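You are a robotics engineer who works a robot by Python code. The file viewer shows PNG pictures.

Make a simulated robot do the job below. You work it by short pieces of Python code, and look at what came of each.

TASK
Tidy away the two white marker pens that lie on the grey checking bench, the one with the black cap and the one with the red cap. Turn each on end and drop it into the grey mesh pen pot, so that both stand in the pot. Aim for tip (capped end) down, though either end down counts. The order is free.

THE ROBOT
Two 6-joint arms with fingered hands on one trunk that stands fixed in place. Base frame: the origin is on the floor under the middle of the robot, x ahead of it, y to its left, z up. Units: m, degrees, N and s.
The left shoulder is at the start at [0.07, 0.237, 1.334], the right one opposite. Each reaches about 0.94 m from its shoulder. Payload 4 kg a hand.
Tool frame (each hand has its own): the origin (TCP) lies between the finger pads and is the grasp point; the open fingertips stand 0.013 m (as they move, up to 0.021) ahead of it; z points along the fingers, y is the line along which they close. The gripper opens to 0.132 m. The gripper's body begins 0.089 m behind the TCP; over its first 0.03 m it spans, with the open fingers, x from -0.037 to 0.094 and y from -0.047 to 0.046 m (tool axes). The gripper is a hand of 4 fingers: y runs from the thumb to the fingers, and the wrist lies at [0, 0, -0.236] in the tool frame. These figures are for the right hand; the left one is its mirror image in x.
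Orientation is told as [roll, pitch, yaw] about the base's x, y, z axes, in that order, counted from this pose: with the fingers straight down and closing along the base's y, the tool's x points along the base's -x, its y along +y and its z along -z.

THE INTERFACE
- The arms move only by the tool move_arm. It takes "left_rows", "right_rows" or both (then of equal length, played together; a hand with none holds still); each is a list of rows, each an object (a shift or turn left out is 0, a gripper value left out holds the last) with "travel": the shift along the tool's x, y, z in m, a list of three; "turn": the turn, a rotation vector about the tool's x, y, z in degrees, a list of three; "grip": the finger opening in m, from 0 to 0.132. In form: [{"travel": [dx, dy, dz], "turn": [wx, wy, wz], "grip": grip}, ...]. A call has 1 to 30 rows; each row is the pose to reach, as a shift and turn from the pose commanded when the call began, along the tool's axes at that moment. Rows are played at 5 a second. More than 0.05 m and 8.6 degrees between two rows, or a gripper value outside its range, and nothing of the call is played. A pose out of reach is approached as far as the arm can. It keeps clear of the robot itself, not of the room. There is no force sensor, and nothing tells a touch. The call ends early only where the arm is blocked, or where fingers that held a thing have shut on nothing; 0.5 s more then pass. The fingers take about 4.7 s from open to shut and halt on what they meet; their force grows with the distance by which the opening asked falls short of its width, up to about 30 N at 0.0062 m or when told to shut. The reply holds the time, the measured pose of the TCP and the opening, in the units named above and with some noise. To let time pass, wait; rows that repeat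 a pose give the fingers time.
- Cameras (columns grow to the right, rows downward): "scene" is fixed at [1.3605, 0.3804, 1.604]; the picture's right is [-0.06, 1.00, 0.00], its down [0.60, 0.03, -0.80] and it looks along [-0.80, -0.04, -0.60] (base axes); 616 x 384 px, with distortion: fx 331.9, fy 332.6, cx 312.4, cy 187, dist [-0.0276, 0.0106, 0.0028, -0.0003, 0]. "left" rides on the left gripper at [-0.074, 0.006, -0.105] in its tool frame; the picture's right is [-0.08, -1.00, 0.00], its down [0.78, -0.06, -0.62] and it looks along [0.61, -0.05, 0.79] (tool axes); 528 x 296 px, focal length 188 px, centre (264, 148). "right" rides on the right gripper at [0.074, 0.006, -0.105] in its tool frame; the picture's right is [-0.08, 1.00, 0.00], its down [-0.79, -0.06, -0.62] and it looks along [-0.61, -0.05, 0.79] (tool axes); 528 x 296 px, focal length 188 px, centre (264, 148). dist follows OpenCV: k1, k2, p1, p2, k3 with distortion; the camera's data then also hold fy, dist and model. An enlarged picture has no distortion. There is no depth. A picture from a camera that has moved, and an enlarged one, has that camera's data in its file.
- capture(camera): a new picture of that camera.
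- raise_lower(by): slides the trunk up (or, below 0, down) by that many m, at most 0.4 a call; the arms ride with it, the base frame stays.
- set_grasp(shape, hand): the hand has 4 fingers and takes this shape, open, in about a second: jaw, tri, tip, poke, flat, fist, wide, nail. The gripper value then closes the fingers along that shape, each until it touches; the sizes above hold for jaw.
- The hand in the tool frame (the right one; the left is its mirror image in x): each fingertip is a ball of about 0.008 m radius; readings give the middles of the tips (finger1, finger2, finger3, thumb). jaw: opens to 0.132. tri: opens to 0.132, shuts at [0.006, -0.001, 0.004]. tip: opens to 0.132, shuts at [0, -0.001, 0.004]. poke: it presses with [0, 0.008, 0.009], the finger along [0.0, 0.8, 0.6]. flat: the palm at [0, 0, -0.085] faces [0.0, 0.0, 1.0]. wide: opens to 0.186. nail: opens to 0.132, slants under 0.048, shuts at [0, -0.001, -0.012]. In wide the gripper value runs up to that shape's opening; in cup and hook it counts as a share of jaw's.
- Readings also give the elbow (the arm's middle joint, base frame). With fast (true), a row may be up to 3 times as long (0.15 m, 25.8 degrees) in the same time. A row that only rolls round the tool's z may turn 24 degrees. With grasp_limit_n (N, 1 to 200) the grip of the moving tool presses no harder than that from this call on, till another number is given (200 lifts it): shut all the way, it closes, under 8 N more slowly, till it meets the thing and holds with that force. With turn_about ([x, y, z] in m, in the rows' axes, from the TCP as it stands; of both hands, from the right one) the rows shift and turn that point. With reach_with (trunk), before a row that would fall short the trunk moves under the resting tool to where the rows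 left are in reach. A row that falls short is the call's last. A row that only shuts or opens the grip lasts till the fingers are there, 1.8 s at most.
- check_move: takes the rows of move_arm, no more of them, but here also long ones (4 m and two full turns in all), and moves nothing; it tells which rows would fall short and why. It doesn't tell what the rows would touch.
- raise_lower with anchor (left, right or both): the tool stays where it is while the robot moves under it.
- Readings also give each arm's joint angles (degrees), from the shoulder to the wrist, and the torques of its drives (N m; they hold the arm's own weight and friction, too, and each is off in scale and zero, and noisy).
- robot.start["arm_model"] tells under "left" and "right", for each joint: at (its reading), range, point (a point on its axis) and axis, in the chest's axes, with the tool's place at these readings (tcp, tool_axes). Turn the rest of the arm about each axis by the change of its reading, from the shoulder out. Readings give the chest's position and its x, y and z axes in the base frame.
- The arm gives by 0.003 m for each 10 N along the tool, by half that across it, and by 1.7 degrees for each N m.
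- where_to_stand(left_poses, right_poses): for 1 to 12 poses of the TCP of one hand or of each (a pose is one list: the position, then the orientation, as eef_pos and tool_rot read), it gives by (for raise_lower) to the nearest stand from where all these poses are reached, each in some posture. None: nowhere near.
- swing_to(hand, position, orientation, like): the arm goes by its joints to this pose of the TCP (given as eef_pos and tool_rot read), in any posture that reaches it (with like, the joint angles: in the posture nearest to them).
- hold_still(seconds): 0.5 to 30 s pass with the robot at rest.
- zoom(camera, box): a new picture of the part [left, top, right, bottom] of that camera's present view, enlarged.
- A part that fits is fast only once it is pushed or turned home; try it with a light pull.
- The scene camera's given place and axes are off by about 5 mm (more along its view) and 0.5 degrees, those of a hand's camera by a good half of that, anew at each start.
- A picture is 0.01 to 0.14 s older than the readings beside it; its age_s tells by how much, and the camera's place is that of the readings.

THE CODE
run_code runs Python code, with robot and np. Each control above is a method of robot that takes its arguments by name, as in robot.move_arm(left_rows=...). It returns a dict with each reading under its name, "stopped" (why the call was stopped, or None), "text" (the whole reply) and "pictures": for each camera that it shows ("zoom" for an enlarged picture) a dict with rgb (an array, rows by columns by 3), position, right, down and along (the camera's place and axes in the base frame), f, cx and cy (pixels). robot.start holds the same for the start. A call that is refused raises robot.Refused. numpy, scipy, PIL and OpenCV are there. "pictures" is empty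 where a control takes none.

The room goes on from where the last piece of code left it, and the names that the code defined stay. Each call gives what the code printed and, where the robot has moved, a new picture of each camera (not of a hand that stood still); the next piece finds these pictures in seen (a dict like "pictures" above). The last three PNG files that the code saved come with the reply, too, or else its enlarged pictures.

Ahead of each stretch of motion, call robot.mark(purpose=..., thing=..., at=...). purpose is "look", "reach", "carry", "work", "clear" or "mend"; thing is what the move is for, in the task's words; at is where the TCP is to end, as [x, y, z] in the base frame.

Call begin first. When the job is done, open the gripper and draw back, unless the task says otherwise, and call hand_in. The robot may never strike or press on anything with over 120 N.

Request:
begin()

```text
The code runs in /workdir/runs/start0.
time_s: 0.0
left_eef_pos: [0.2793, 0.3931, 1.3457]
left_tool_rot: [0.0, -0.1, 0.0]
left_width: 0.1315
left_shape: jaw
left_fingertips: [[-0.0229, 0.0742, 0.0044], [0.0003, 0.0741, 0.0053], [0.0235, 0.0737, 0.0057], [0.0005, -0.0758, 0.004]]
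left_joint angles: [37.7, 114.0, 0.0, 128.6, -48.8, 106.1, -53.6]
left_joint torques: [2.94, 11.63, -0.64, -5.41, -0.02, -0.11, -0.1]
left_elbow: [0.0042, 0.5633, 1.4712]
right_eef_pos: [0.6788, 0.0115, 1.3455]
right_tool_rot: [-0.1, 0.0, 0.0]
right_width: 0.132
right_shape: jaw
right_fingertips: [[0.0233, 0.0744, 0.0053], [0.0001, 0.0741, 0.0051], [-0.023, 0.0732, 0.0051], [-0.0003, -0.0746, 0.0038]]
right_joint angles: [107.7, -20.8, 0.0, 8.7, 6.8, -115.2, -67.2]
right_joint torques: [23.38, 1.97, 0.17, 9.13, -0.38, -0.5, -0.33]
right_elbow: [0.38, -0.1105, 1.467]
trunk travel left (down, up): [-0.816, 0.124]
chest position: [0.0004, 0.0001, 1.3328]
chest axes: [[1.0, -0.0003, -0.0003], [0.0003, 1.0, -0.0002], [0.0003, 0.0002, 1.0]]
at 0 s; pictures: scene, right, left
```

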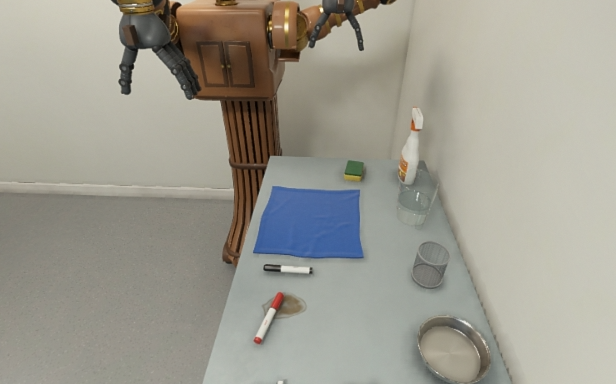

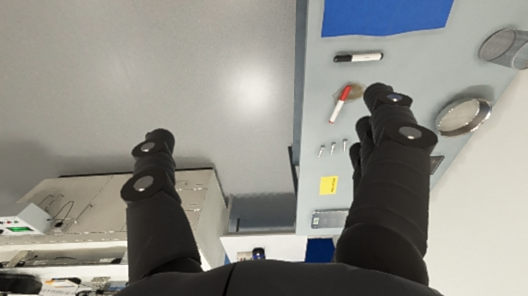

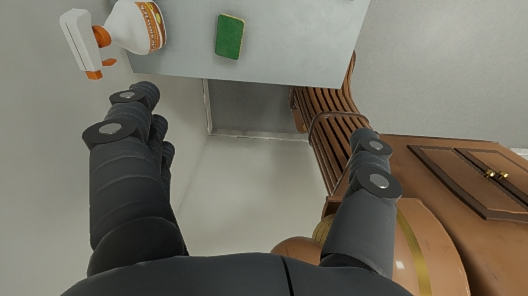

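```python
import json
print(robot.start.keys())
for k,v in robot.start.items():
    if k not in('pictures','text'): print(k,v)
for k,p in robot.start['pictures'].items():
    print(k,{a:b for a,b in p.items() if a!='rgb'})
z1=robot.zoom(camera='scene',box=[230,240,350,360])
z2=robot.zoom(camera='scene',box=[380,215,480,305])
z3=robot.zoom(camera='right',box=[310,35,410,135])
for z in (z1,z2,z3):
    p=z['pictures']['zoom'];print({a:b for a,b in p.items() if a!='rgb'},p['rgb'].shape)
```

```text
dict_keys(['stopped', 'text', 'time_s', 'left_eef_pos', 'left_tool_rot', 'left_width', 'left_shape', 'left_fingertips', 'left_joint angles', 'left_joint torques', 'left_elbow', 'right_eef_pos', 'right_tool_rot', 'right_width', 'right_shape', 'right_fingertips', 'right_joint angles', 'right_joint torques', 'right_elbow', 'trunk travel left (down, up)', 'chest position', 'chest axes', 'pictures', 'arm_model'])
stopped None
time_s 0.0
left_eef_pos [0.2793, 0.3931, 1.3457]
left_tool_rot [0.0, -0.1, 0.0]
left_width 0.1315
left_shape jaw
left_fingertips [[-0.0229, 0.0742, 0.0044], [0.0003, 0.0741, 0.0053], [0.0235, 0.0737, 0.0057], [0.0005, -0.0758, 0.004]]
left_joint angles [37.7, 114.0, 0.0, 128.6, -48.8, 106.1, -53.6]
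left_joint torques [2.94, 11.63, -0.64, -5.41, -0.02, -0.11, -0.1]
left_elbow [0.0042, 0.5633, 1.4712]
right_eef_pos [0.6788, 0.0115, 1.3455]
right_tool_rot [-0.1, 0.0, 0.0]
right_width 0.132
right_shape jaw
right_fingertips [[0.0233, 0.0744, 0.0053], [0.0001, 0.0741, 0.0051], [-0.023, 0.0732, 0.0051], [-0.0003, -0.0746, 0.0038]]
right_joint angles [107.7, -20.8, 0.0, 8.7, 6.8, -115.2, -67.2]
right_joint torques [23.38, 1.97, 0.17, 9.13, -0.38, -0.5, -0.33]
right_elbow [0.38, -0.1105, 1.467]
trunk travel left (down, up) [-0.816, 0.124]
chest position [0.0004, 0.0001, 1.3328]
chest axes [[1.0, -0.0003, -0.0003], [0.0003, 1.0, -0.0002], [0.0003, 0.0002, 1.0]]
arm_model {'left': {'at': [37.7, 114.03, 0.0, 128.6, -48.77, 106.07, -53.64], 'range': [[-66.0, 170.0], [-23.0, 147.0], [0.0, 0.0], [2.0, 144.0], [-164.0, 164.0], [-115.0, 115.0], [-172.0, 172.0]], 'point': [[0.0696, 0.1636, 0.0003], [0.0696, 0.2365, 0.0003], [0.0428, 0.3347, 0.035], [0.0051, 0.5638, 0.1349], [0.099, 0.5239, 0.185], [0.2787, 0.3915, 0.2494], [0.2787, 0.3915, 0.1944]], 'axis': [[0.0, -1.0, -0.0002], [0.791, -0.0001, 0.6118], [0.0, 0.0, 0.0], [0.5588, 0.4073, -0.7224], [-0.7736, 0.5699, -0.2771], [0.593, 0.8052, 0.0003], [-0.0003, -0.0002, 1.0]], 'slides': [False, False, False, False, False, False, False], 'tcp': [0.2787, 0.3915, 0.013], 'tool_axes': [[-1.0, 0.0002, -0.0003], [0.0002, 1.0, 0.0002], [0.0003, 0.0002, -1.0]]}, 'right': {'at': [107.74, -20.79, 0.0, 8.65, 6.84, -115.17, -67.19], 'range': [[-66.0, 170.0], [-23.0, 147.0], [0.0, 0.0], [2.0, 144.0], [-164.0, 164.0], [-115.0, 115.0], [-172.0, 172.0]], 'point': [[0.0696, -0.164, 0.0002], [0.0696, -0.2369, 0.0002], [0.1653, -0.1988, 0.0309], [0.3792, -0.1097, 0.1322], [0.484, -0.0697, 0.1506], [0.6778, 0.0118, 0.2494], [0.6778, 0.0118, 0.1944]], 'axis':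 [[0.0, -1.0, -0.0002], [0.3051, 0.0001, -0.9523], [0.0, 0.0, 0.0], [0.338, -0.9349, 0.1081], [0.8343, 0.3508, 0.4253], [0.3875, -0.9219, 0.0003], [0.0002, -0.0002, -1.0]], 'slides': [False, False, False, False, False, False, False], 'tcp': [0.6778, 0.0117, 0.0131], 'tool_axes': [[-1.0, 0.0002, -0.0002], [0.0002, 1.0, -0.0002], [0.0002, -0.0002, -1.0]]}}
scene {'position': array([1.3605, 0.3804, 1.604 ]), 'right': array([-0.055 ,  0.9985,  0.    ]), 'down': array([ 0.6011,  0.0331, -0.7985]), 'along': array([-0.7973, -0.0439, -0.602 ]), 'f': 331.9, 'cx': 312.4, 'cy': 187.0, 'fy': 332.6, 'dist': array([-0.0276,  0.0106,  0.0028, -0.0003,  0.    ]), 'model': 'radial', 'age_s': 0.082}
right {'position': array([0.6058, 0.0172, 1.4509]), 'right': array([0.078, 0.997, 0.001]), 'down': array([ 0.7846, -0.0621,  0.6169]), 'along': array([ 0.615 , -0.0474, -0.7871]), 'f': 188.3, 'cx': 264.0, 'cy': 148.0, 'age_s': 0.025}
left {'position': array([0.354 , 0.3983, 1.4525]), 'right': array([ 7.72e-02, -9.97e-01, -2.00e-04]), 'down': array([-0.7851, -0.0609,  0.6164]), 'along': array([-0.6145, -0.0475, -0.7875]), 'f': 188.3, 'cx': 264.0, 'cy': 148.0, 'age_s': 0.047}
{'position': array([1.3605, 0.3804, 1.604 ]), 'right': array([-0.055 ,  0.9985,  0.    ]), 'down': array([ 0.6011,  0.0331, -0.7985]), 'along': array([-0.7973, -0.0439, -0.602 ]), 'f': 1061.6, 'cx': 379.8, 'cy': -169.1, 'age_s': 0.082} (385, 616, 3)
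{'position': array([1.3605, 0.3804, 1.604 ]), 'right': array([-0.055 ,  0.9985,  0.    ]), 'down': array([ 0.6011,  0.0331, -0.7985]), 'along': array([-0.7973, -0.0439, -0.602 ]), 'f': 1412.8, 'cx': -195.4, 'cy': -118.6, 'age_s': 0.082} (385, 616, 3)
{'position': array([0.6058, 0.0172, 1.4509]), 'right': array([0.078, 0.997, 0.001]), 'down': array([ 0.7846, -0.0621,  0.6169]), 'along': array([ 0.615 , -0.0474, -0.7871]), 'f': 557.5, 'cx': -20.2, 'cy': 334.5, 'age_s': 0.025} (296, 528, 3)
at 0 s; pictures: 002_zoom.png, 003_zoom.png, 004_zoom.png
```

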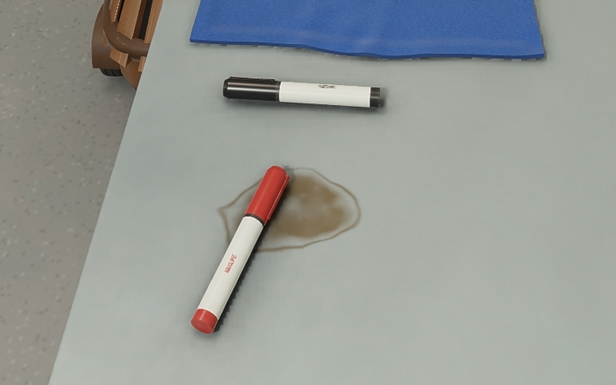

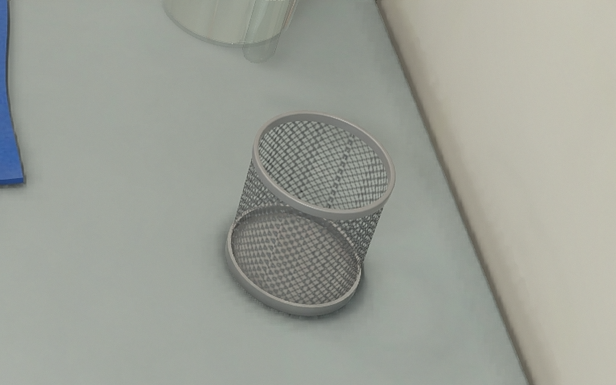

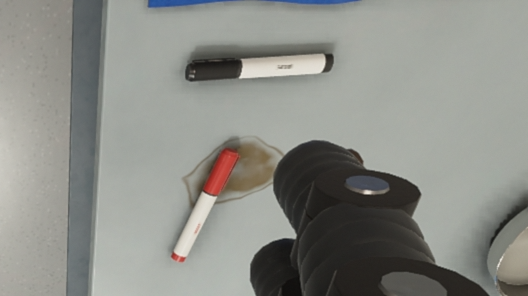

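```python
from PIL import Image
def ray(p,u,v):
    d=p['along']+p['right']*(u-p['cx'])/p['f']+p['down']*(v-p['cy'])/p.get('fy',p['f'])
    return np.array(p['position']),d/np.linalg.norm(d)
def tri(*rs):
    A=np.zeros((3,3));b=np.zeros(3)
    for o,d in rs:
        M=np.eye(3)-np.outer(d,d);A+=M;b+=M@o
    x=np.linalg.solve(A,b)
    return x,[float(np.linalg.norm(np.cross(x-o,d))) for o,d in rs]
def onz(p,u,v,z):
    o,d=ray(p,u,v);return o+d*(z-o[2])/d[2]
def proj(p,X):
    d=np.array(X)-p['position'];w=d@p['along']
    return np.array([p['cx']+p['f']*(d@p['right'])/w,p['cy']+p.get('fy',p['f'])*(d@p['down'])/w])
P1,P2,P3=[z['pictures']['zoom'] for z in (z1,z2,z3)]
np.set_printoptions(precision=4,suppress=True)
for n,a,b in [('blk cap end',(224,88),(186,71)),('blk seam',(279,92),(241,68)),('blk tail seam',(370,97),(325,63)),('blk tail',(383,97),(333,62)),('red cap',(280,170),(232,152)),('red seam',(254,218),(209,194)),('red tail seam',(208,312),(180,253)),('red tail',(203,326),(177,260))]:
    print(n,tri(ray(P1,*a),ray(P3,*b)))
z4=robot.zoom(camera='right',box=[458,10,528,90])
z5=robot.zoom(camera='scene',box=[330,90,490,250])
z6=robot.zoom(camera='right',box=[290,0,528,240])
```

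```text
blk cap end (array([0.7562, 0.2097, 0.8577]), [0.0005237814908192548, 0.0005237814908193953])
blk seam (array([0.758 , 0.2606, 0.8594]), [0.002474609909654564, 0.0024746099096543328])
blk tail seam (array([0.7596, 0.3408, 0.8602]), [0.0025039597978583905, 0.002503959797858418])
blk tail (array([0.759 , 0.3508, 0.8588]), [0.0008535154689133089, 0.0008535154689132204])
red cap (array([0.8404, 0.2701, 0.8612]), [5.736432972260645e-05, 5.736432972271935e-05])
red seam (array([0.8862, 0.2547, 0.862 ]), [0.0011561091416092887, 0.001156109141609332])
red tail seam (array([0.962 , 0.233 , 0.8594]), [0.00023716958694971617, 0.00023716958694962504])
red tail (array([0.9721, 0.2312, 0.8586]), [0.00028815670080476244, 0.0002881567008047257])
at 0 s; pictures: 005_zoom.png, 006_zoom.png, 007_zoom.png
```

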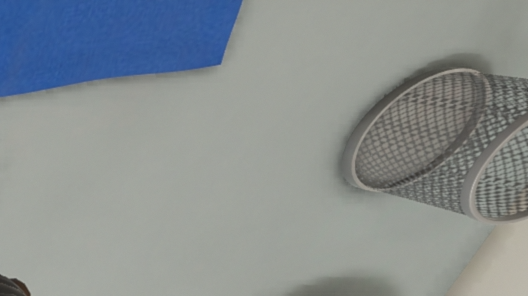

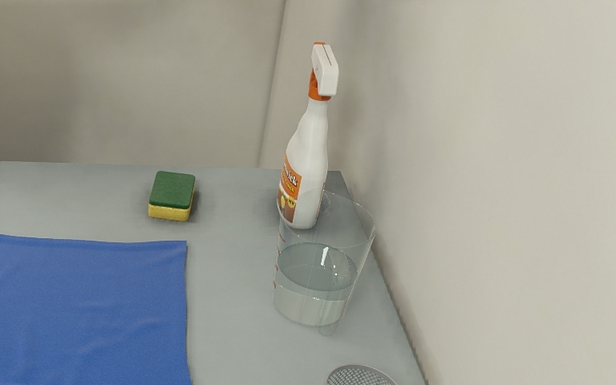

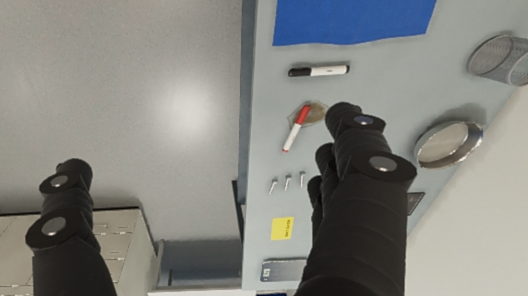

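```python
P4,P5,P6=[z['pictures']['zoom'] for z in (z4,z5,z6)]
from scipy.optimize import least_squares
import cv2
top=[(253,146),(265,124),(300,113),(340,120),(375,142),(395,177),(384,201),(345,213),(300,203),(268,177)]
bot=[(225,248),(236,280),(270,307),(310,317),(345,306),(362,275)]
bot4=[(343,168),(352,133),(378,101),(410,79),(450,68),(352,187)]
top4=[(466,200),(475,165),(500,135),(527,117),(480,220),(505,224)]
def cres(p,pts,c,r,z):
    return [np.linalg.norm(onz(p,u,v,z)[:2]-c)-r for u,v in pts]
def f(x):
    c=x[:2]
    return np.array(cres(P2,top,c,x[2],x[3])+cres(P2,bot,c,x[4],x[5])+cres(P4,bot4,c,x[4],x[5])+cres(P4,top4,c,x[2],x[3]))
s=least_squares(f,[0.77,0.66,0.045,0.95,0.043,0.85]);print(s.x,s.fun)
for n,uv in [('wall1',(380,5)),('wall2',(530,380))]: print(n,onz(P2,*uv,0.85))
for n,uv in [('jug base',(310,300)),('bottle',(298,212)),('corner',(341,171))]: print(n,onz(P5,*uv,0.85))
for n,uv in [('edge',(160,5)),('edge',(48,380)),('cloth',(191,41)),('cloth',(545,58))]: print(n,onz(P1,*uv,0.85))
print(tri(ray(P1,191,41),ray(P3,148,7)),tri(ray(P1,545,58),ray(P4,221,65)))
S=robot.start['pictures']['scene']
print('bowl',onz(S,452,352,0.86))
for z in (0.95,1.0,1.05):print('jugtop',z,onz(P5,325,222,z))
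z7=robot.zoom(camera='scene',box=[258,252,318,288])
z8=robot.zoom(camera='scene',box=[240,286,300,350])
```

```text
[0.7569 0.665  0.0413 0.9459 0.0427 0.8521] [ 0.0003  0.0005  0.     -0.0002 -0.0005  0.0005 -0.0005 -0.0021 -0.0023
 -0.0029 -0.0007  0.0001  0.0005  0.0011  0.0004  0.0014 -0.001   0.
  0.0004 -0.0006 -0.002   0.0004  0.0003  0.0028  0.0028 -0.0004 -0.
  0.0017]
wall1 [0.4996 0.7908 0.85  ]
wall2 [0.8372 0.7903 0.85  ]
jug base [0.4982 0.6717 0.85  ]
bottle [0.2805 0.6918 0.85  ]
corner [0.1499 0.7892 0.85  ]
edge [0.6534 0.1282 0.85  ]
edge [1.012  0.1287 0.85  ]
cloth [0.6972 0.1672 0.85  ]
cloth [0.6997 0.4961 0.85  ]
(array([0.6986, 0.168 , 0.8518]), [0.00037634516725554816, 0.0003763451672554385]) (array([0.7016, 0.4966, 0.8535]), [0.0013809012319100404, 0.001380901231909897])
bowl [0.9712 0.673  0.86  ]
jugtop 0.95 [0.4461 0.6841 0.95  ]
jugtop 1.0 [0.516  0.6608 1.    ]
jugtop 1.05 [0.5859 0.6376 1.05  ]
at 0 s; pictures: 008_zoom.png, 009_zoom.png
```

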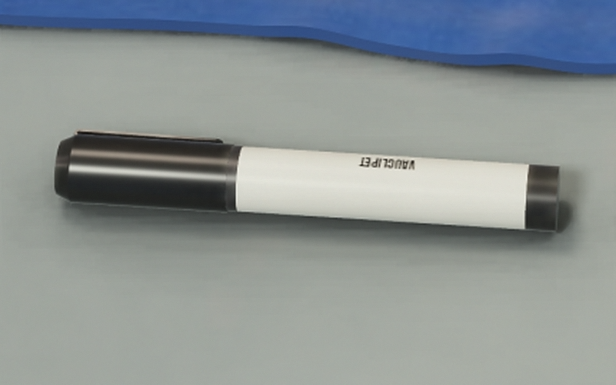

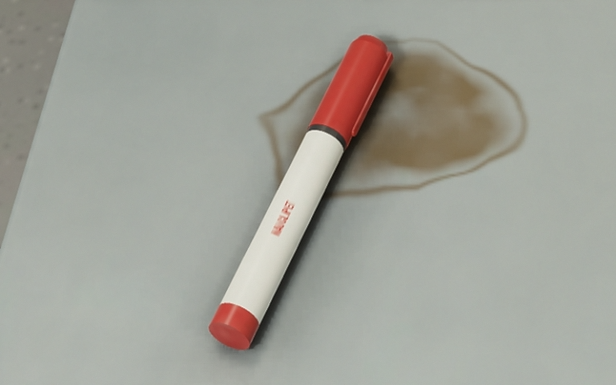

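```python
from scipy.spatial.transform import Rotation as Rot, Slerp
P7,P8=[z['pictures']['zoom'] for z in (z7,z8)]
AM=robot.start['arm_model']['left']
def fk(q,cz):
    R=np.eye(3);t=np.zeros(3);pts=[]
    for i in range(7):
        p=np.array(AM['point'][i]);a=np.array(AM['axis'][i])
        pts.append(R@p+t)
        if np.linalg.norm(a)<.5: continue
        Ri=Rot.from_rotvec(a/np.linalg.norm(a)*np.radians(q[i]-AM['at'][i])).as_matrix()
        t=R@(p-Ri@p)+t;R=R@Ri
    o=np.array([0,0,cz])
    return R@np.array(AM['tcp'])+t+o,R@np.array(AM['tool_axes']).T,np.array(pts)+o
idx=[0,1,3,4,5,6]
lo=np.array(AM['range'])[idx,0];hi=np.array(AM['range'])[idx,1]
def ik(p,R,cz,q0):
    def full(x):
        q=np.zeros(7);q[idx]=x;return q
    def f(x):
        pp,RR,_=fk(full(x),cz)
        return np.r_[pp-p,0.2*Rot.from_matrix(RR@R.T).as_rotvec()]
    s=least_squares(f,np.clip(np.array(q0)[idx],lo+.01,hi-.01),bounds=(lo,hi))
    return full(s.x),np.linalg.norm(s.fun)
R0=np.diag([-1.,1,-1])
def rpy2R(r): return Rot.from_euler('xyz',r,degrees=True).as_matrix()@R0
def R2rpy(R): return Rot.from_matrix(R@R0).as_euler('xyz',degrees=True)
def rv(a,deg): 
    a=np.array(a,float);return Rot.from_rotvec(a/np.linalg.norm(a)*np.radians(deg)).as_matrix()
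for e in (2,5,10,15,20,25,30,40):
    q=np.array(AM['at']);q[3]=e;_,_,pts=fk(q,0);print(e,np.linalg.norm(pts[5]-pts[1]))
for n,p,uv in [('bc',P7,(56,170)),('bt',P7,(559,198)),('rc',P8,(372,45)),('rt',P8,(230,333))]: print(n,onz(p,*uv,0.8595))
print('dia',np.linalg.norm(onz(P8,272,203,.86)-onz(P8,312,217,.86)), 66/P7['f']*((np.array([.758,.3,.86])-P7['position'])@P7['along']))
z9=robot.zoom(camera='scene',box=[100,0,300,125])
z10=robot.zoom(camera='scene',box=[280,0,400,75])
z11=robot.zoom(camera='left',box=[264,100,528,260])
```

```text
2 0.7009231457024361
5 0.7020024251638719
10 0.7027324657385731
15 0.7021255725604981
20 0.7001829028536105
25 0.6969081609467289
30 0.6923075913567363
40 0.6791665735111206
bc [0.7589 0.2091 0.8595]
bt [0.7609 0.3475 0.8595]
rc [0.8403 0.2685 0.8595]
rt [0.9717 0.2309 0.8595]
dia 0.01794891636542417 0.01805372048496947
at 0 s; pictures: 010_zoom.png, 011_zoom.png, 012_zoom.png
```

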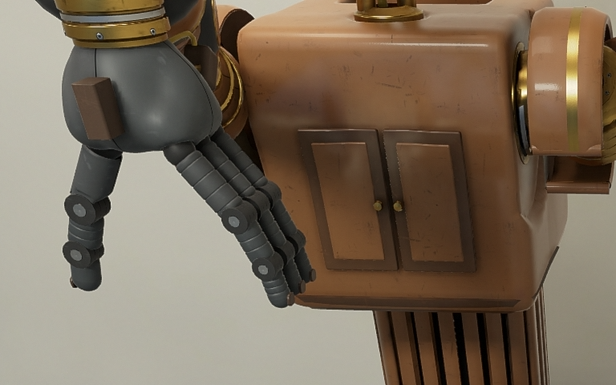

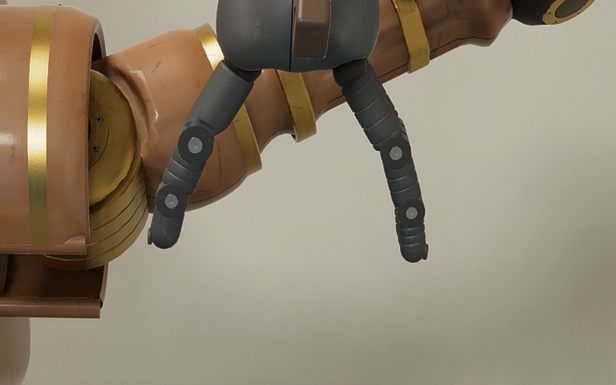

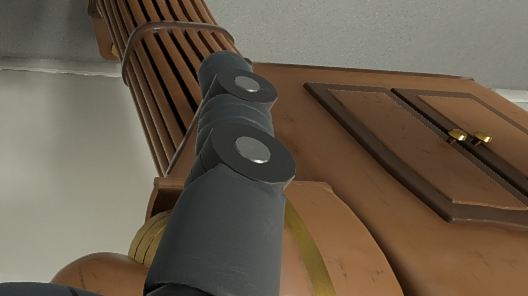

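```python
P9,P10,P11=[z['pictures']['zoom'] for z in (z9,z10,z11)]
print('door corner',tri(ray(P9,476,271),ray(P11,303,83)))
print('door top corner',tri(ray(P9,460,132),ray(P11,451,223)))
print('knob',tri(ray(P9,399,206),ray(P11,458,135)))
print('chest low corner',tri(ray(P9,293,305),ray(P11,473,79)))
rc=np.array([0.8400,0.2693,0.8595]);rt=np.array([0.9720,0.2311,0.8595])
bc=np.array([0.7580,0.2095,0.8595]);bt=np.array([0.7600,0.3485,0.8595])
POT=np.array([0.757,0.665,0.946])
def graspR(capdir,tilt=0,roll=0):
    x=np.array([capdir[0],capdir[1],0.]);x/=np.linalg.norm(x);z=np.array([0,0,-1.]);y=np.cross(z,x)
    R=np.c_[x,y,z]
    # tilt>0: fingers point away from the cap; roll about pen axis
    return rv(x,roll)@R@rv([0,1,0],-tilt)
ur=(rc-rt)/np.linalg.norm(rc-rt);ub=(bc-bt)/np.linalg.norm(bc-bt)
for cz in (1.06,1.10,1.14):
  sh=np.array([0.07,0.2365,cz])
  for s_ in (0.055,0.065,0.075,0.085):
    g=rc-ur*s_
    print(cz,s_,[(t,round(np.linalg.norm(g-0.241*graspR(ur,t)[:,2]-sh),3)) for t in (30,33,36,39,42,45)])
  g=bt+ub*0.04
  print('black',np.linalg.norm(g-0.241*graspR(ub)[:,2]-sh))
def dropR(psi,pitch):
    z=np.array([np.cos(np.radians(psi)),np.sin(np.radians(psi)),0]);x=np.array([0,0,-1.]);y=np.cross(z,x)
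    return np.c_[x,y,z]@rv([0,1,0],-pitch)
cz=1.10
def allik(p,R,cz):
    out=[]
    rng=np.random.default_rng(0)
    for k in range(25):
        q0=np.zeros(7);q0[idx]=rng.uniform(lo,hi)
        q,e=ik(p,R,cz,q0)
        if e<1e-3 and not any(np.abs(q-o).max()<2 for o in out): out.append(q)
    return out
for n,p,R in [('red',rc-ur*.07,graspR(ur,39)),('blk',bt+ub*.04,graspR(ub))]+[('drop%d/%d'%(a,b),POT+[0,0,.05],dropR(a,b)) for a in (30,50,70,90) for b in (0,15)]:
    print(n,R2rpy(R))
    for q in allik(p,R,cz): print('   ',q.round(0),fk(q,cz)[2][3],fk(q,cz)[2][5])
```

```text
door corner (array([0.1484, 0.0949, 1.1514]), [0.0009814305177068135, 0.0009814305177068387])
door top corner (array([0.1527, 0.094 , 1.318 ]), [0.0003427017987163784, 0.0003427017987165871])
knob (array([0.1611, 0.0121, 1.2349]), [1.299011519698566e-05, 1.29901151969238e-05])
chest low corner (array([ 0.1397, -0.1565,  1.1014]), [0.003238965375122594, 0.003238965375122662])
1.06 0.055 [(30, np.float64(0.709)), (33, np.float64(0.699)), (36, np.float64(0.689)), (39, np.float64(0.68)), (42, np.float64(0.671)), (45, np.float64(0.663))]
1.06 0.065 [(30, np.float64(0.718)), (33, np.float64(0.708)), (36, np.float64(0.698)), (39, np.float64(0.689)), (42, np.float64(0.68)), (45, np.float64(0.672))]
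1.06 0.075 [(30, np.float64(0.728)), (33, np.float64(0.718)), (36, np.float64(0.708)), (39, np.float64(0.699)), (42, np.float64(0.69)), (45, np.float64(0.682))]
1.06 0.085 [(30, np.float64(0.737)), (33, np.float64(0.727)), (36, np.float64(0.717)), (39, np.float64(0.708)), (42, np.float64(0.699)), (45, np.float64(0.691))]
black 0.6943565474184284
1.1 0.055 [(30, np.float64(0.71)), (33, np.float64(0.7)), (36, np.float64(0.691)), (39, np.float64(0.682)), (42, np.float64(0.674)), (45, np.float64(0.666))]
1.1 0.065 [(30, np.float64(0.719)), (33, np.float64(0.709)), (36, np.float64(0.7)), (39, np.float64(0.691)), (42, np.float64(0.683)), (45, np.float64(0.675))]
1.1 0.075 [(30, np.float64(0.728)), (33, np.float64(0.719)), (36, np.float64(0.709)), (39, np.float64(0.7)), (42, np.float64(0.692)), (45, np.float64(0.685))]
1.1 0.085 [(30, np.float64(0.738)), (33, np.float64(0.728)), (36, np.float64(0.719)), (39, np.float64(0.71)), (42, np.float64(0.702)), (45, np.float64(0.694))]
black 0.6931745919628332
1.14 0.055 [(30, np.float64(0.713)), (33, np.float64(0.703)), (36, np.float64(0.694)), (39, np.float64(0.686)), (42, np.float64(0.678)), (45, np.float64(0.671))]
1.14 0.065 [(30, np.float64(0.722)), (33, np.float64(0.713)), (36, np.float64(0.704)), (39, np.float64(0.695)), (42, np.float64(0.688)), (45, np.float64(0.681))]
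1.14 0.075 [(30, np.float64(0.731)), (33, np.float64(0.722)), (36, np.float64(0.713)), (39, np.float64(0.705)), (42, np.float64(0.697)), (45, np.float64(0.69))]
1.14 0.085 [(30, np.float64(0.741)), (33, np.float64(0.731)), (36, np.float64(0.722)), (39, np.float64(0.714)), (42, np.float64(0.706)), (45, np.float64(0.699))]
black 0.6942989377370818
red [  0.     -39.     -16.1401]
    [  75.    5.    0.   21. -164.   60. -114.] [0.4225 0.2652 1.0367] [0.7644 0.2915 1.0432]
    [ 75.   5.   0.  22.  16. -60.  66.] [0.4224 0.265  1.0363] [0.7644 0.2912 1.0433]
blk [ 0.      0.     89.1757]
solution.py:74: UserWarning: Gimbal lock detected. Setting third angle to zero since it is not possible to uniquely determine all angles.
drop30/0 [ 30. -90.   0.]
    [ 31.  42.   0.  78.  -8. -30. 132.] [0.2332 0.4785 0.8903] [0.5523 0.5468 0.996 ]
    [ -56.  138.    0.   78.   -9.  -49. -107.] [0.3053 0.4784 1.2241] [0.5522 0.5468 0.9961]
drop30/15 [ 180.  -75. -150.]
    [ 29.  39.   0.  71. 121.  17.  -1.] [0.2332 0.4633 0.874 ] [0.5592 0.5508 0.9349]
drop50/0 [ 50. -90.   0.]
    [ 39.  31.   0.  73. 141.  46. -35.] [0.2886 0.4188 0.8808] [0.605  0.4839 0.9961]
    [ 39.  31.   0.  73. -39. -46. 145.] [0.2886 0.4188 0.8807] [0.605  0.4839 0.996 ]
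drop50/15 [ 180.  -75. -130.]
    [ 37.  29.   0.  67. 110.  37.  -7.] [0.2832 0.4103 0.8688] [0.6102 0.4901 0.9349]
drop70/0 [ 70. -90.   0.]
    [ 52.  21.   0.  55. -65. -59. 159.] [0.3516 0.3643 0.9172] [0.6761 0.4429 0.996 ]
    [ 52.  21.   0.  55. 115.  59. -21.] [0.3516 0.3644 0.9173] [0.6761 0.4429 0.9961]
drop70/15 [-180.  -75. -110.]
    [50. 20.  0. 47. 91. 55. -1.] [0.3485 0.3615 0.9105] [0.6789 0.4504 0.9349]
drop90/0 [ 90. -90.   0.]
drop90/15 [-180.  -75.  -90.]
at 0 s; pictures: none, as the robot has not moved
```

```python
import warnings;warnings.filterwarnings('ignore')
def show(n,p,R,cz,q0s):
    sh=np.array([0.07,0.2365,cz])
    s=f"{n} d={np.linalg.norm(p-0.2364*R[:,2]-sh):.3f}"
    for q0 in q0s:
        q,e=ik(p,R,cz,q0);pts=fk(q,cz)[2]
        s+=f" | {q.round(0)} e={e*1000:.1f} elb z {pts[3][2]:.3f} wr {pts[5].round(3)}"
    print(s)
for cz in (1.16,1.19):
    print('cz',cz)
    for t in (41,43,45):
        R=graspR(ur,t);show(f'red{t}',rc-ur*.072-0.007*R[:,2],R,cz,[[75,5,0,30,16,-60,66]])
    for t,r in ((-20,4),(-20,-4),(-25,5),(-30,6),(-30,8)):
        R=graspR(ub,t,r);show(f'blk{t},{r}',bc-ub*.088-0.007*R[:,2],R,cz,[[75,5,0,30,150,80,0]])
    for a in (40,50,60,70):
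        for b in (15,20):
            show(f'drop{a},{b}',POT+[0,0,.042],dropR(a,b),cz,[[40,25,0,60,100,45,0],[40,25,0,60,-70,-45,160]])
    for a in (30,50,70):
        show(f'drop{a},-25',POT+[0,0,.042],dropR(a,-25),cz,[[40,25,0,60,140,45,0]])
```

```text
cz 1.16
red41 d=0.698 | [ 69.   5.   0.  23.  18. -54.  64.] e=0.0 elb z 1.062 wr [0.756 0.294 1.043]
red43 d=0.693 | [ 66.   5.   0.  29.  19. -55.  65.] e=0.0 elb z 1.042 wr [0.75  0.295 1.038]
red45 d=0.689 | [ 63.   5.   0.  33.  20. -54.  65.] e=0.0 elb z 1.027 wr [0.744 0.297 1.032]
blk-20,4 d=0.694 | [ 61.  -1.   0.  49. 164. 104.  -4.] e=123.2 elb z 1.012 wr [0.73  0.221 1.096]
blk-20,-4 d=0.725 | [ 68.  -1.   0.  34. 164. 104.  -4.] e=124.3 elb z 1.055 wr [0.754 0.226 1.097]
blk-25,5 d=0.696 | [ 59.  -2.   0.  52. 164. 104.  -3.] e=140.4 elb z 1.004 wr [0.724 0.219 1.096]
blk-30,6 d=0.699 | [ 58.  -2.   0.  54. 164. 104.  -3.] e=157.5 elb z 0.996 wr [0.717 0.216 1.095]
blk-30,8 d=0.693 | [ 56.  -2.   0.  57. 164. 104.  -3.] e=157.3 elb z 0.987 wr [0.71  0.215 1.094]
drop40,15 d=0.629 | [31. 31.  0. 63. 97. 27. 14.] e=0.0 elb z 0.913 wr [0.582 0.518 0.927] | [ 30.  33.   0.  69. -60. -28. 172.] e=20.9 elb z 0.914 wr [0.576 0.513 0.954]
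drop40,20 d=0.642 | [32. 30.  0. 58. 79. 29. 32.] e=0.0 elb z 0.915 wr [0.587 0.522 0.907] | [ 29.  33.   0.  70. -62. -28. 172.] e=36.6 elb z 0.913 wr [0.575 0.511 0.955]
drop50,15 d=0.641 | [35. 27.  0. 59. 95. 37.  9.] e=0.0 elb z 0.917 wr [0.61  0.49  0.927] | [ 34.  28.   0.  65. -68. -37. 172.] e=20.8 elb z 0.914 wr [0.601 0.486 0.953]
drop50,20 d=0.653 | [37. 26.  0. 53. 81. 38. 23.] e=0.0 elb z 0.921 wr [0.614 0.495 0.907] | [ 33.  28.   0.  66. -70. -37. 172.] e=35.6 elb z 0.912 wr [0.598 0.485 0.952]
drop60,15 d=0.660 | [42. 23.  0. 50. 90. 46.  9.] e=0.0 elb z 0.934 wr [0.643 0.467 0.927] | [ 38.  24.   0.  60. -75. -46. 172.] e=23.5 elb z 0.923 wr [0.629 0.463 0.955]
drop60,20 d=0.672 | [43. 22.  0. 44. 78. 48. 20.] e=0.0 elb z 0.940 wr [0.646 0.473 0.907] | [ 37.  24.   0.  61. -77. -45. 172.] e=37.1 elb z 0.919 wr [0.624 0.464 0.951]
drop70,15 d=0.686 | [51. 19.  0. 35. 82. 57. 13.] e=0.0 elb z 0.972 wr [0.679 0.45  0.927] | [ 44.  21.   0.  53. -80. -54. 172.] e=29.6 elb z 0.940 wr [0.657 0.446 0.959]
drop70,20 d=0.697 | [55. 19.  0. 25. 71. 59. 24.] e=0.0 elb z 0.991 wr [0.681 0.456 0.907] | [ 42.  21.   0.  54. -83. -53. 172.] e=41.7 elb z 0.934 wr [0.65  0.447 0.953]
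drop30,-25 d=0.600 | [ 39.  32.   0.  71. 164.  51. -55.] e=55.4 elb z 0.945 wr [0.605 0.5   1.05 ]
drop50,-25 d=0.614 | [ 45.  31.   0.  68. 164.  62. -51.] e=2.1 elb z 0.965 wr [0.621 0.499 1.087]
drop70,-25 d=0.658 | [ 57.  22.   0.  51. 140.  70. -34.] e=0.0 elb z 1.004 wr [0.684 0.464 1.088]
cz 1.19
red41 d=0.704 | [ 73.   5.   0.  10.  20. -45.  61.] e=1.1 elb z 1.115 wr [0.754 0.293 1.043]
red43 d=0.699 | [ 67.   5.   0.  21.  21. -49.  62.] e=0.0 elb z 1.080 wr [0.75  0.295 1.038]
red45 d=0.695 | [ 64.   5.   0.  27.  22. -49.  62.] e=0.0 elb z 1.060 wr [0.744 0.297 1.032]
blk-20,4 d=0.697 | [ 59.  -2.   0.  47. 164. 100.  -2.] e=123.7 elb z 1.033 wr [0.73  0.22  1.096]
blk-20,-4 d=0.728 | [ 67.  -1.   0.  31. 164.  99.  -2.] e=125.0 elb z 1.080 wr [0.755 0.225 1.096]
blk-25,5 d=0.700 | [ 58.  -2.   0.  50. 164. 101.  -2.] e=140.9 elb z 1.025 wr [0.724 0.217 1.095]
blk-30,6 d=0.704 | [ 56.  -2.   0.  52. 164. 101.  -2.] e=158.0 elb z 1.016 wr [0.718 0.215 1.095]
blk-30,8 d=0.697 | [ 54.  -2.   0.  55. 164. 100.  -2.] e=157.8 elb z 1.007 wr [0.711 0.214 1.094]
drop40,15 d=0.641 | [31. 30.  0. 58. 87. 27. 24.] e=0.0 elb z 0.939 wr [0.582 0.518 0.927] | [ 29.  32.   0.  68. -60. -28. 172.] e=29.4 elb z 0.939 wr [0.574 0.511 0.966]
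drop40,20 d=0.655 | [33. 29.  0. 53. 70. 31. 41.] e=0.0 elb z 0.943 wr [0.587 0.522 0.907] | [ 28.  32.   0.  68. -62. -28. 172.] e=45.0 elb z 0.937 wr [0.572 0.509 0.966]
drop50,15 d=0.652 | [35. 26.  0. 54. 88. 37. 17.] e=0.0 elb z 0.945 wr [0.61  0.49  0.927] | [ 32.  28.   0.  64. -68. -37. 172.] e=29.5 elb z 0.939 wr [0.598 0.484 0.965]
drop50,20 d=0.666 | [37. 25.  0. 48. 74. 40. 30.] e=0.0 elb z 0.951 wr [0.614 0.495 0.907] | [ 32.  28.   0.  65. -69. -37. 172.] e=44.3 elb z 0.937 wr [0.595 0.484 0.963]
drop60,15 d=0.671 | [42. 22.  0. 44. 84. 47. 16.] e=0.0 elb z 0.965 wr [0.643 0.467 0.927] | [ 37.  24.   0.  59. -74. -45. 172.] e=32.4 elb z 0.947 wr [0.625 0.462 0.966]
drop60,20 d=0.684 | [45. 21.  0. 37. 72. 50. 27.] e=0.0 elb z 0.975 wr [0.646 0.473 0.907] | [ 36.  24.   0.  60. -76. -45. 172.] e=46.0 elb z 0.944 wr [0.62  0.462 0.963]
drop70,15 d=0.697 | [54. 18.  0. 24. 76. 58. 22.] e=0.0 elb z 1.016 wr [0.679 0.45  0.927] | [ 42.  21.   0.  52. -79. -54. 172.] e=38.5 elb z 0.963 wr [0.651 0.445 0.97 ]
drop70,20 d=0.708 | [60. 18.  0. 10. 65. 62. 34.] e=4.1 elb z 1.047 wr [0.676 0.456 0.91 ] | [ 41.  21.   0.  54. -82. -53. 172.] e=50.6 elb z 0.957 wr [0.645 0.446 0.964]
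drop30,-25 d=0.604 | [ 37.  32.   0.  70. 164.  47. -52.] e=51.6 elb z 0.965 wr [0.6   0.505 1.049]
drop50,-25 d=0.618 | [ 43.  31.   0.  67. 164.  60. -49.] e=0.0 elb z 0.985 wr [0.619 0.501 1.088]
drop70,-25 d=0.662 | [ 55.  22.   0.  49. 139.  67. -31.] e=0.0 elb z 1.025 wr [0.684 0.464 1.088]
at 0 s; pictures: none, as the robot has not moved
```

```python
cz=1.185
for t,r in ((0,0),(0,2),(10,2),(20,4)):
    R=graspR(-ub,t,-r);show(f'blk{t},{r}',bc-ub*.095-0.007*R[:,2],R,cz,[[75,5,0,30,0,-80,0]])
Rz180=rv([0,0,1],180)
for a in (40,50,60,70):
    show(f'dropB{a}',POT+[0,0,.05],dropR(a,0)@Rz180,cz,[[40,25,0,60,-50,-45,-20]])
Rr=graspR(ur,44);gr=rc-ur*.072
pre=gr-0.07*Rr[:,2]+[0,0,0.04]
qpre,e=ik(pre,Rr,cz,[75,5,0,30,16,-60,66]);print(pre,qpre,e)
def jpath(qa,qb,cz):
    pa=fk(qa,cz)[0];pb=fk(qb,cz)[0];d=(pb-pa)/np.linalg.norm(pb-pa)
    for t in np.linspace(0,1,11):
        p,R,pts=fk(np.array(qa)*(1-t)+np.array(qb)*t,cz)
        print(round(t,1),p.round(3),'elb',pts[3].round(3),'wr',pts[5].round(3),'dev',np.linalg.norm(np.cross(p-pa,d)).round(3),'x',R[:,0].round(2))
jpath(AM['at'],qpre,cz)
qd,e=ik(POT+[0,0,.12],dropR(60,18),cz,[40,25,0,60,80,45,20]);print(qd,e)
jpath(qpre,qd,cz)
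Rb=graspR(-ub,0,-1)
poses=[list(gr-0.007*Rr[:,2])+list(R2rpy(Rr)),list(POT+[0.006,0.01,.04])+list(R2rpy(dropR(60,18))),list(bc-ub*.095+[0,0,.007])+list(R2rpy(Rb)),list(POT+[0,0,.05])+list(R2rpy(dropR(60,-5)@Rz180))]
print(robot.where_to_stand(left_poses=[[float(a) for a in p] for p in poses])['text'])
```

```text
blk0,0 d=0.698 | [ 72.   6.   0.  24.   2. -95.  -6.] e=0.0 elb z 1.103 wr [0.759 0.304 1.103]
blk0,2 d=0.689 | [ 67.   6.   0.  32.   3. -98.  -6.] e=0.0 elb z 1.076 wr [0.751 0.305 1.103]
blk10,2 d=0.696 | [ 70.   9.   0.  26.  13. -96.  -8.] e=0.0 elb z 1.094 wr [0.752 0.347 1.099]
blk20,4 d=0.698 | [ 70.  13.   0.  23.  25. -94. -12.] e=0.0 elb z 1.098 wr [0.745 0.388 1.088]
dropB40 d=0.607 | [ 30.  34.   0.  71. -38. -32. -26.] e=0.0 elb z 0.942 wr [0.576 0.513 0.996]
dropB50 d=0.619 | [ 35.  28.   0.  67. -50. -41. -21.] e=0.0 elb z 0.944 wr [0.605 0.484 0.996]
dropB60 d=0.640 | [ 41.  23.   0.  59. -62. -49. -15.] e=0.0 elb z 0.957 wr [0.639 0.46  0.996]
dropB70 d=0.668 | [ 49.  20.   0.  46. -73. -57.  -8.] e=0.0 elb z 0.986 wr [0.676 0.443 0.996]
[0.8625 0.2628 0.9499] [ 55.6263   7.3131   0.      58.0235  19.2093 -72.2402  70.4798] 4.3836841432753675e-14
0.0 [0.279 0.392 1.198] elb [0.005 0.564 1.32 ] wr [0.279 0.392 1.434] dev 0.0 x [-1.  0. -0.]
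0.1 [0.355 0.324 1.237] elb [0.041 0.585 1.269] wr [0.301 0.437 1.438] dev 0.086 x [-0.97 -0.22 -0.14]
0.2 [0.417 0.289 1.323] elb [0.082 0.594 1.219] wr [0.329 0.481 1.428] dev 0.189 x [-0.91 -0.42  0.01]
0.3 [0.47  0.309 1.422] elb [0.126 0.591 1.17 ] wr [0.364 0.52  1.407] dev 0.288 x [-0.85 -0.4   0.33]
0.4 [0.525 0.381 1.496] elb [0.173 0.576 1.126] wr [0.408 0.547 1.374] dev 0.37 x [-0.78 -0.09  0.62]
0.5 [0.593 0.481 1.511] elb [0.219 0.549 1.088] wr [0.458 0.559 1.333] dev 0.428 x [-0.65  0.38  0.66]
0.6 [0.678 0.567 1.455] elb [0.263 0.511 1.056] wr [0.513 0.552 1.287] dev 0.453 x [-0.47  0.8   0.39]
0.7 [0.77  0.599 1.34 ] elb [0.303 0.464 1.032] wr [0.57  0.524 1.239] dev 0.429 x [-0.31  0.95 -0.09]
0.8 [0.847 0.553 1.194] elb [0.337 0.408 1.017] wr [0.624 0.473 1.193] dev 0.341 x [-0.28  0.79 -0.54]
0.9 [0.883 0.431 1.054] elb [0.363 0.347 1.01 ] wr [0.671 0.4   1.152] dev 0.191 x [-0.43  0.47 -0.77]
1.0 [0.862 0.263 0.95 ] elb [0.381 0.282 1.011] wr [0.705 0.308 1.12 ] dev 0.0 x [-0.69  0.2  -0.69]
[42.5612 23.7849  0.     55.0213 91.7947 45.7191  3.9935] 1.8028130892307363e-09
0.0 [0.862 0.263 0.95 ] elb [0.381 0.282 1.011] wr [0.705 0.308 1.12 ] dev 0.0 x [-0.69  0.2  -0.69]
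0.1 [0.888 0.268 0.972] elb [0.375 0.292 1.004] wr [0.702 0.325 1.105] dev 0.034 x [-0.53  0.21 -0.82]
0.2 [0.908 0.283 0.998] elb [0.37  0.302 0.998] wr [0.698 0.341 1.091] dev 0.066 x [-0.35  0.2  -0.92]
0.3 [0.919 0.307 1.027] elb [0.364 0.313 0.993] wr [0.694 0.357 1.077] dev 0.094 x [-0.17  0.18 -0.97]
0.4 [0.923 0.343 1.055] elb [0.358 0.323 0.988] wr [0.688 0.374 1.063] dev 0.115 x [-0.01  0.16 -0.99]
0.5 [0.917 0.388 1.078] elb [0.351 0.333 0.983] wr [0.683 0.39  1.05 ] dev 0.127 x [ 0.12  0.17 -0.98]
0.6 [0.903 0.441 1.095] elb [0.344 0.342 0.979] wr [0.676 0.406 1.037] dev 0.128 x [ 0.22  0.19 -0.96]
0.7 [0.879 0.498 1.103] elb [0.337 0.352 0.975] wr [0.669 0.422 1.025] dev 0.116 x [ 0.27  0.22 -0.94]
0.8 [0.846 0.557 1.101] elb [0.33  0.362 0.971] wr [0.661 0.438 1.014] dev 0.09 x [ 0.27  0.25 -0.93]
0.9 [0.805 0.614 1.088] elb [0.322 0.372 0.968] wr [0.653 0.454 1.003] dev 0.051 x [ 0.23  0.28 -0.93]
1.0 [0.757 0.665 1.066] elb [0.315 0.381 0.965] wr [0.645 0.47  0.993] dev 0.0 x [ 0.15  0.27 -0.95]
by: None
at 0 s; pictures: scene
```

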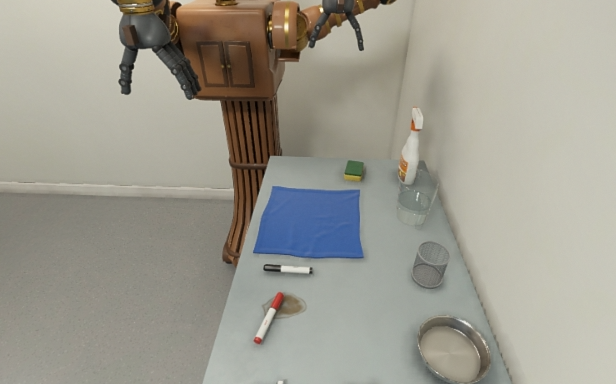

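```python
def wts(ps):
    return robot.where_to_stand(left_poses=[[float(a) for a in list(p)+list(R2rpy(R))] for p,R in ps])['by']
for t in (42,44,46,48,50):
    R=graspR(ur,t);print('red',t,wts([(gr-0.007*R[:,2],R)]))
for a in (40,50,60):
    print('drop',a,wts([(POT+[0.006,0.01,.04],dropR(a,18))]))
for r in (0,2,4,6):
    print('blk',r,wts([(bc-ub*.095+[0,0,.007],graspR(-ub,0,-r))]))
print('dropB',wts([(POT+[0,0,.05],dropR(60,-5)@Rz180)]))
```

```text
red 42 None
red 44 None
red 46 None
red 48 None
red 50 -0.3
drop 40 -0.4
drop 50 -0.4
drop 60 -0.4
blk 0 None
blk 2 None
blk 4 None
blk 6 None
dropB -0.3
at 0 s; pictures: scene
```

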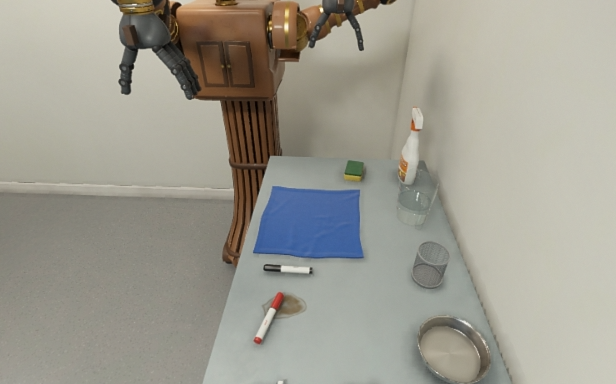

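```python
def rows_from(p0,Ra,poses):
    rows=[]
    for it in poses:
        p,R=it[0],it[1]
        r={'travel':[float(a) for a in Ra.T@(np.array(p)-p0)],'turn':[float(a) for a in Rot.from_matrix(Ra.T@R).as_rotvec(degrees=True)]}
        if len(it)>2 and it[2] is not None: r['grip']=float(it[2])
        rows.append(r)
    return rows
p0=np.array(robot.start['left_eef_pos']);Ra=rpy2R(robot.start['left_tool_rot'])
up=np.array([0,0,1.333-cz])
for t in (42,44,46):
    R=graspR(ur,t)
    print(t,robot.check_move(left_rows=rows_from(p0,Ra,[(pre+up,R),(gr-0.007*R[:,2]+up,R)]))['text'])
def track(poses,q,cz,pr=True):
    for it in poses:
        qn,e=ik(it[0],it[1],cz,q);pts=fk(qn,cz)[2]
        if pr: print(np.round(it[0],3),qn.round(0),'e%.1f'%(e*1000),'dq%.0f'%np.abs(qn-q).max(),'elb',pts[3].round(3),'wr',pts[5].round(3))
        q=qn
    return q
def lin(pa,Ra,pb,Rb,n):
    sl=Slerp([0,1],Rot.from_matrix([Ra,Rb]))
    return [(pa+(pb-pa)*t,sl(t).as_matrix()) for t in np.linspace(0,1,n+1)[1:]]
q=track(lin(p0-up,Ra,pre,Rr,15),np.array(AM['at']),cz)
```

```text
42 left hand would fall short: row 1, 2 (row 1: joint 2 at its end (1 is at the shoulder); short by 0.405 m and 28.0 degrees; another posture of the arm reaches the last pose; with reach_with the robot looks for a place from which the rows are in reach)
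left fingertips at the last pose, as now bent (base frame): [[0.944, 0.314, 1.024], [0.928, 0.319, 1.008], [0.911, 0.324, 0.993], [0.885, 0.175, 1.009]]
44 left hand would fall short: row 1, 2 (row 1: joint 2 at its end (1 is at the shoulder); short by 0.399 m and 28.0 degrees; another posture of the arm reaches the last pose; with reach_with the robot looks for a place from which the rows are in reach)
left fingertips at the last pose, as now bent (base frame): [[0.944, 0.315, 1.024], [0.928, 0.319, 1.008], [0.912, 0.324, 0.992], [0.885, 0.175, 1.009]]
46 left hand would fall short: row 1, 2 (row 1: joint 2 at its end (1 is at the shoulder); short by 0.392 m and 29.0 degrees; another posture of the arm reaches the last pose; with reach_with the robot looks for a place from which the rows are in reach)
left fingertips at the last pose, as now bent (base frame): [[0.943, 0.315, 1.025], [0.928, 0.319, 1.008], [0.912, 0.324, 0.992], [0.885, 0.175, 1.009]]
[0.318 0.384 1.181] [ 29. 120.   0. 128. -51.  94. -59.] e0.0 dq12 elb [0.009 0.547 1.356] wr [0.306 0.386 1.417]
[0.357 0.376 1.165] [ 21. 126.   0. 127. -51.  82. -63.] e0.0 dq12 elb [0.022 0.525 1.395] wr [0.333 0.38  1.4  ]
[0.396 0.367 1.148] [ 13. 132.   0. 126. -50.  70. -66.] e0.0 dq12 elb [0.045 0.501 1.428] wr [0.36  0.373 1.382]
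[0.435 0.358 1.132] [  6. 138.   0. 124. -48.  59. -70.] e0.0 dq11 elb [0.075 0.475 1.454] wr [0.387 0.367 1.363]
[0.474 0.35  1.115] [ -2. 144.   0. 121. -44.  49. -74.] e0.0 dq10 elb [0.109 0.449 1.473] wr [0.414 0.361 1.344]
[0.513 0.341 1.099] [ -8. 147.   0. 118. -41.  41. -77.] e3.0 dq9 elb [0.143 0.432 1.478] wr [0.44  0.359 1.323]
[0.551 0.332 1.082] [-13. 147.   0. 116. -40.  33. -81.] e13.6 dq8 elb [0.169 0.432 1.471] wr [0.458 0.366 1.298]
[0.59  0.324 1.066] [-19. 147.   0. 113. -36.  25. -87.] e25.3 dq8 elb [0.195 0.432 1.46 ] wr [0.476 0.374 1.272]
[0.629 0.315 1.049] [-24. 147.   0. 110. -26.  18. -99.] e38.4 dq12 elb [0.221 0.432 1.447] wr [0.494 0.384 1.245]
[0.668 0.306 1.032] [ -30.  147.    0.  107.   -1.   12. -126.] e53.3 dq26 elb [0.245 0.432 1.431] wr [0.51  0.395 1.216]
[0.707 0.298 1.016] [ -35.  147.    0.  103.   41.   11. -170.] e70.5 dq44 elb [0.268 0.432 1.413] wr [0.525 0.407 1.187]
[0.746 0.289 0.999] [ -40.  147.    0.   96.   43.   18. -172.] e92.9 dq7 elb [0.285 0.432 1.397] wr [0.547 0.429 1.176]
[0.785 0.28  0.983] [ -44.  147.    0.   90.   45.   23. -172.] e121.4 dq6 elb [0.3   0.432 1.381] wr [0.566 0.45  1.165]
[0.824 0.271 0.966] [ -48.  147.    0.   84.   48.   29. -172.] e153.1 dq6 elb [0.313 0.432 1.364] wr [0.581 0.469 1.153]
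[0.862 0.263 0.95 ] [ -52.  147.    0.   78.   51.   34. -172.] e186.6 dq6 elb [0.325 0.432 1.346] wr [0.594 0.487 1.14 ]
at 0 s; pictures: scene
```

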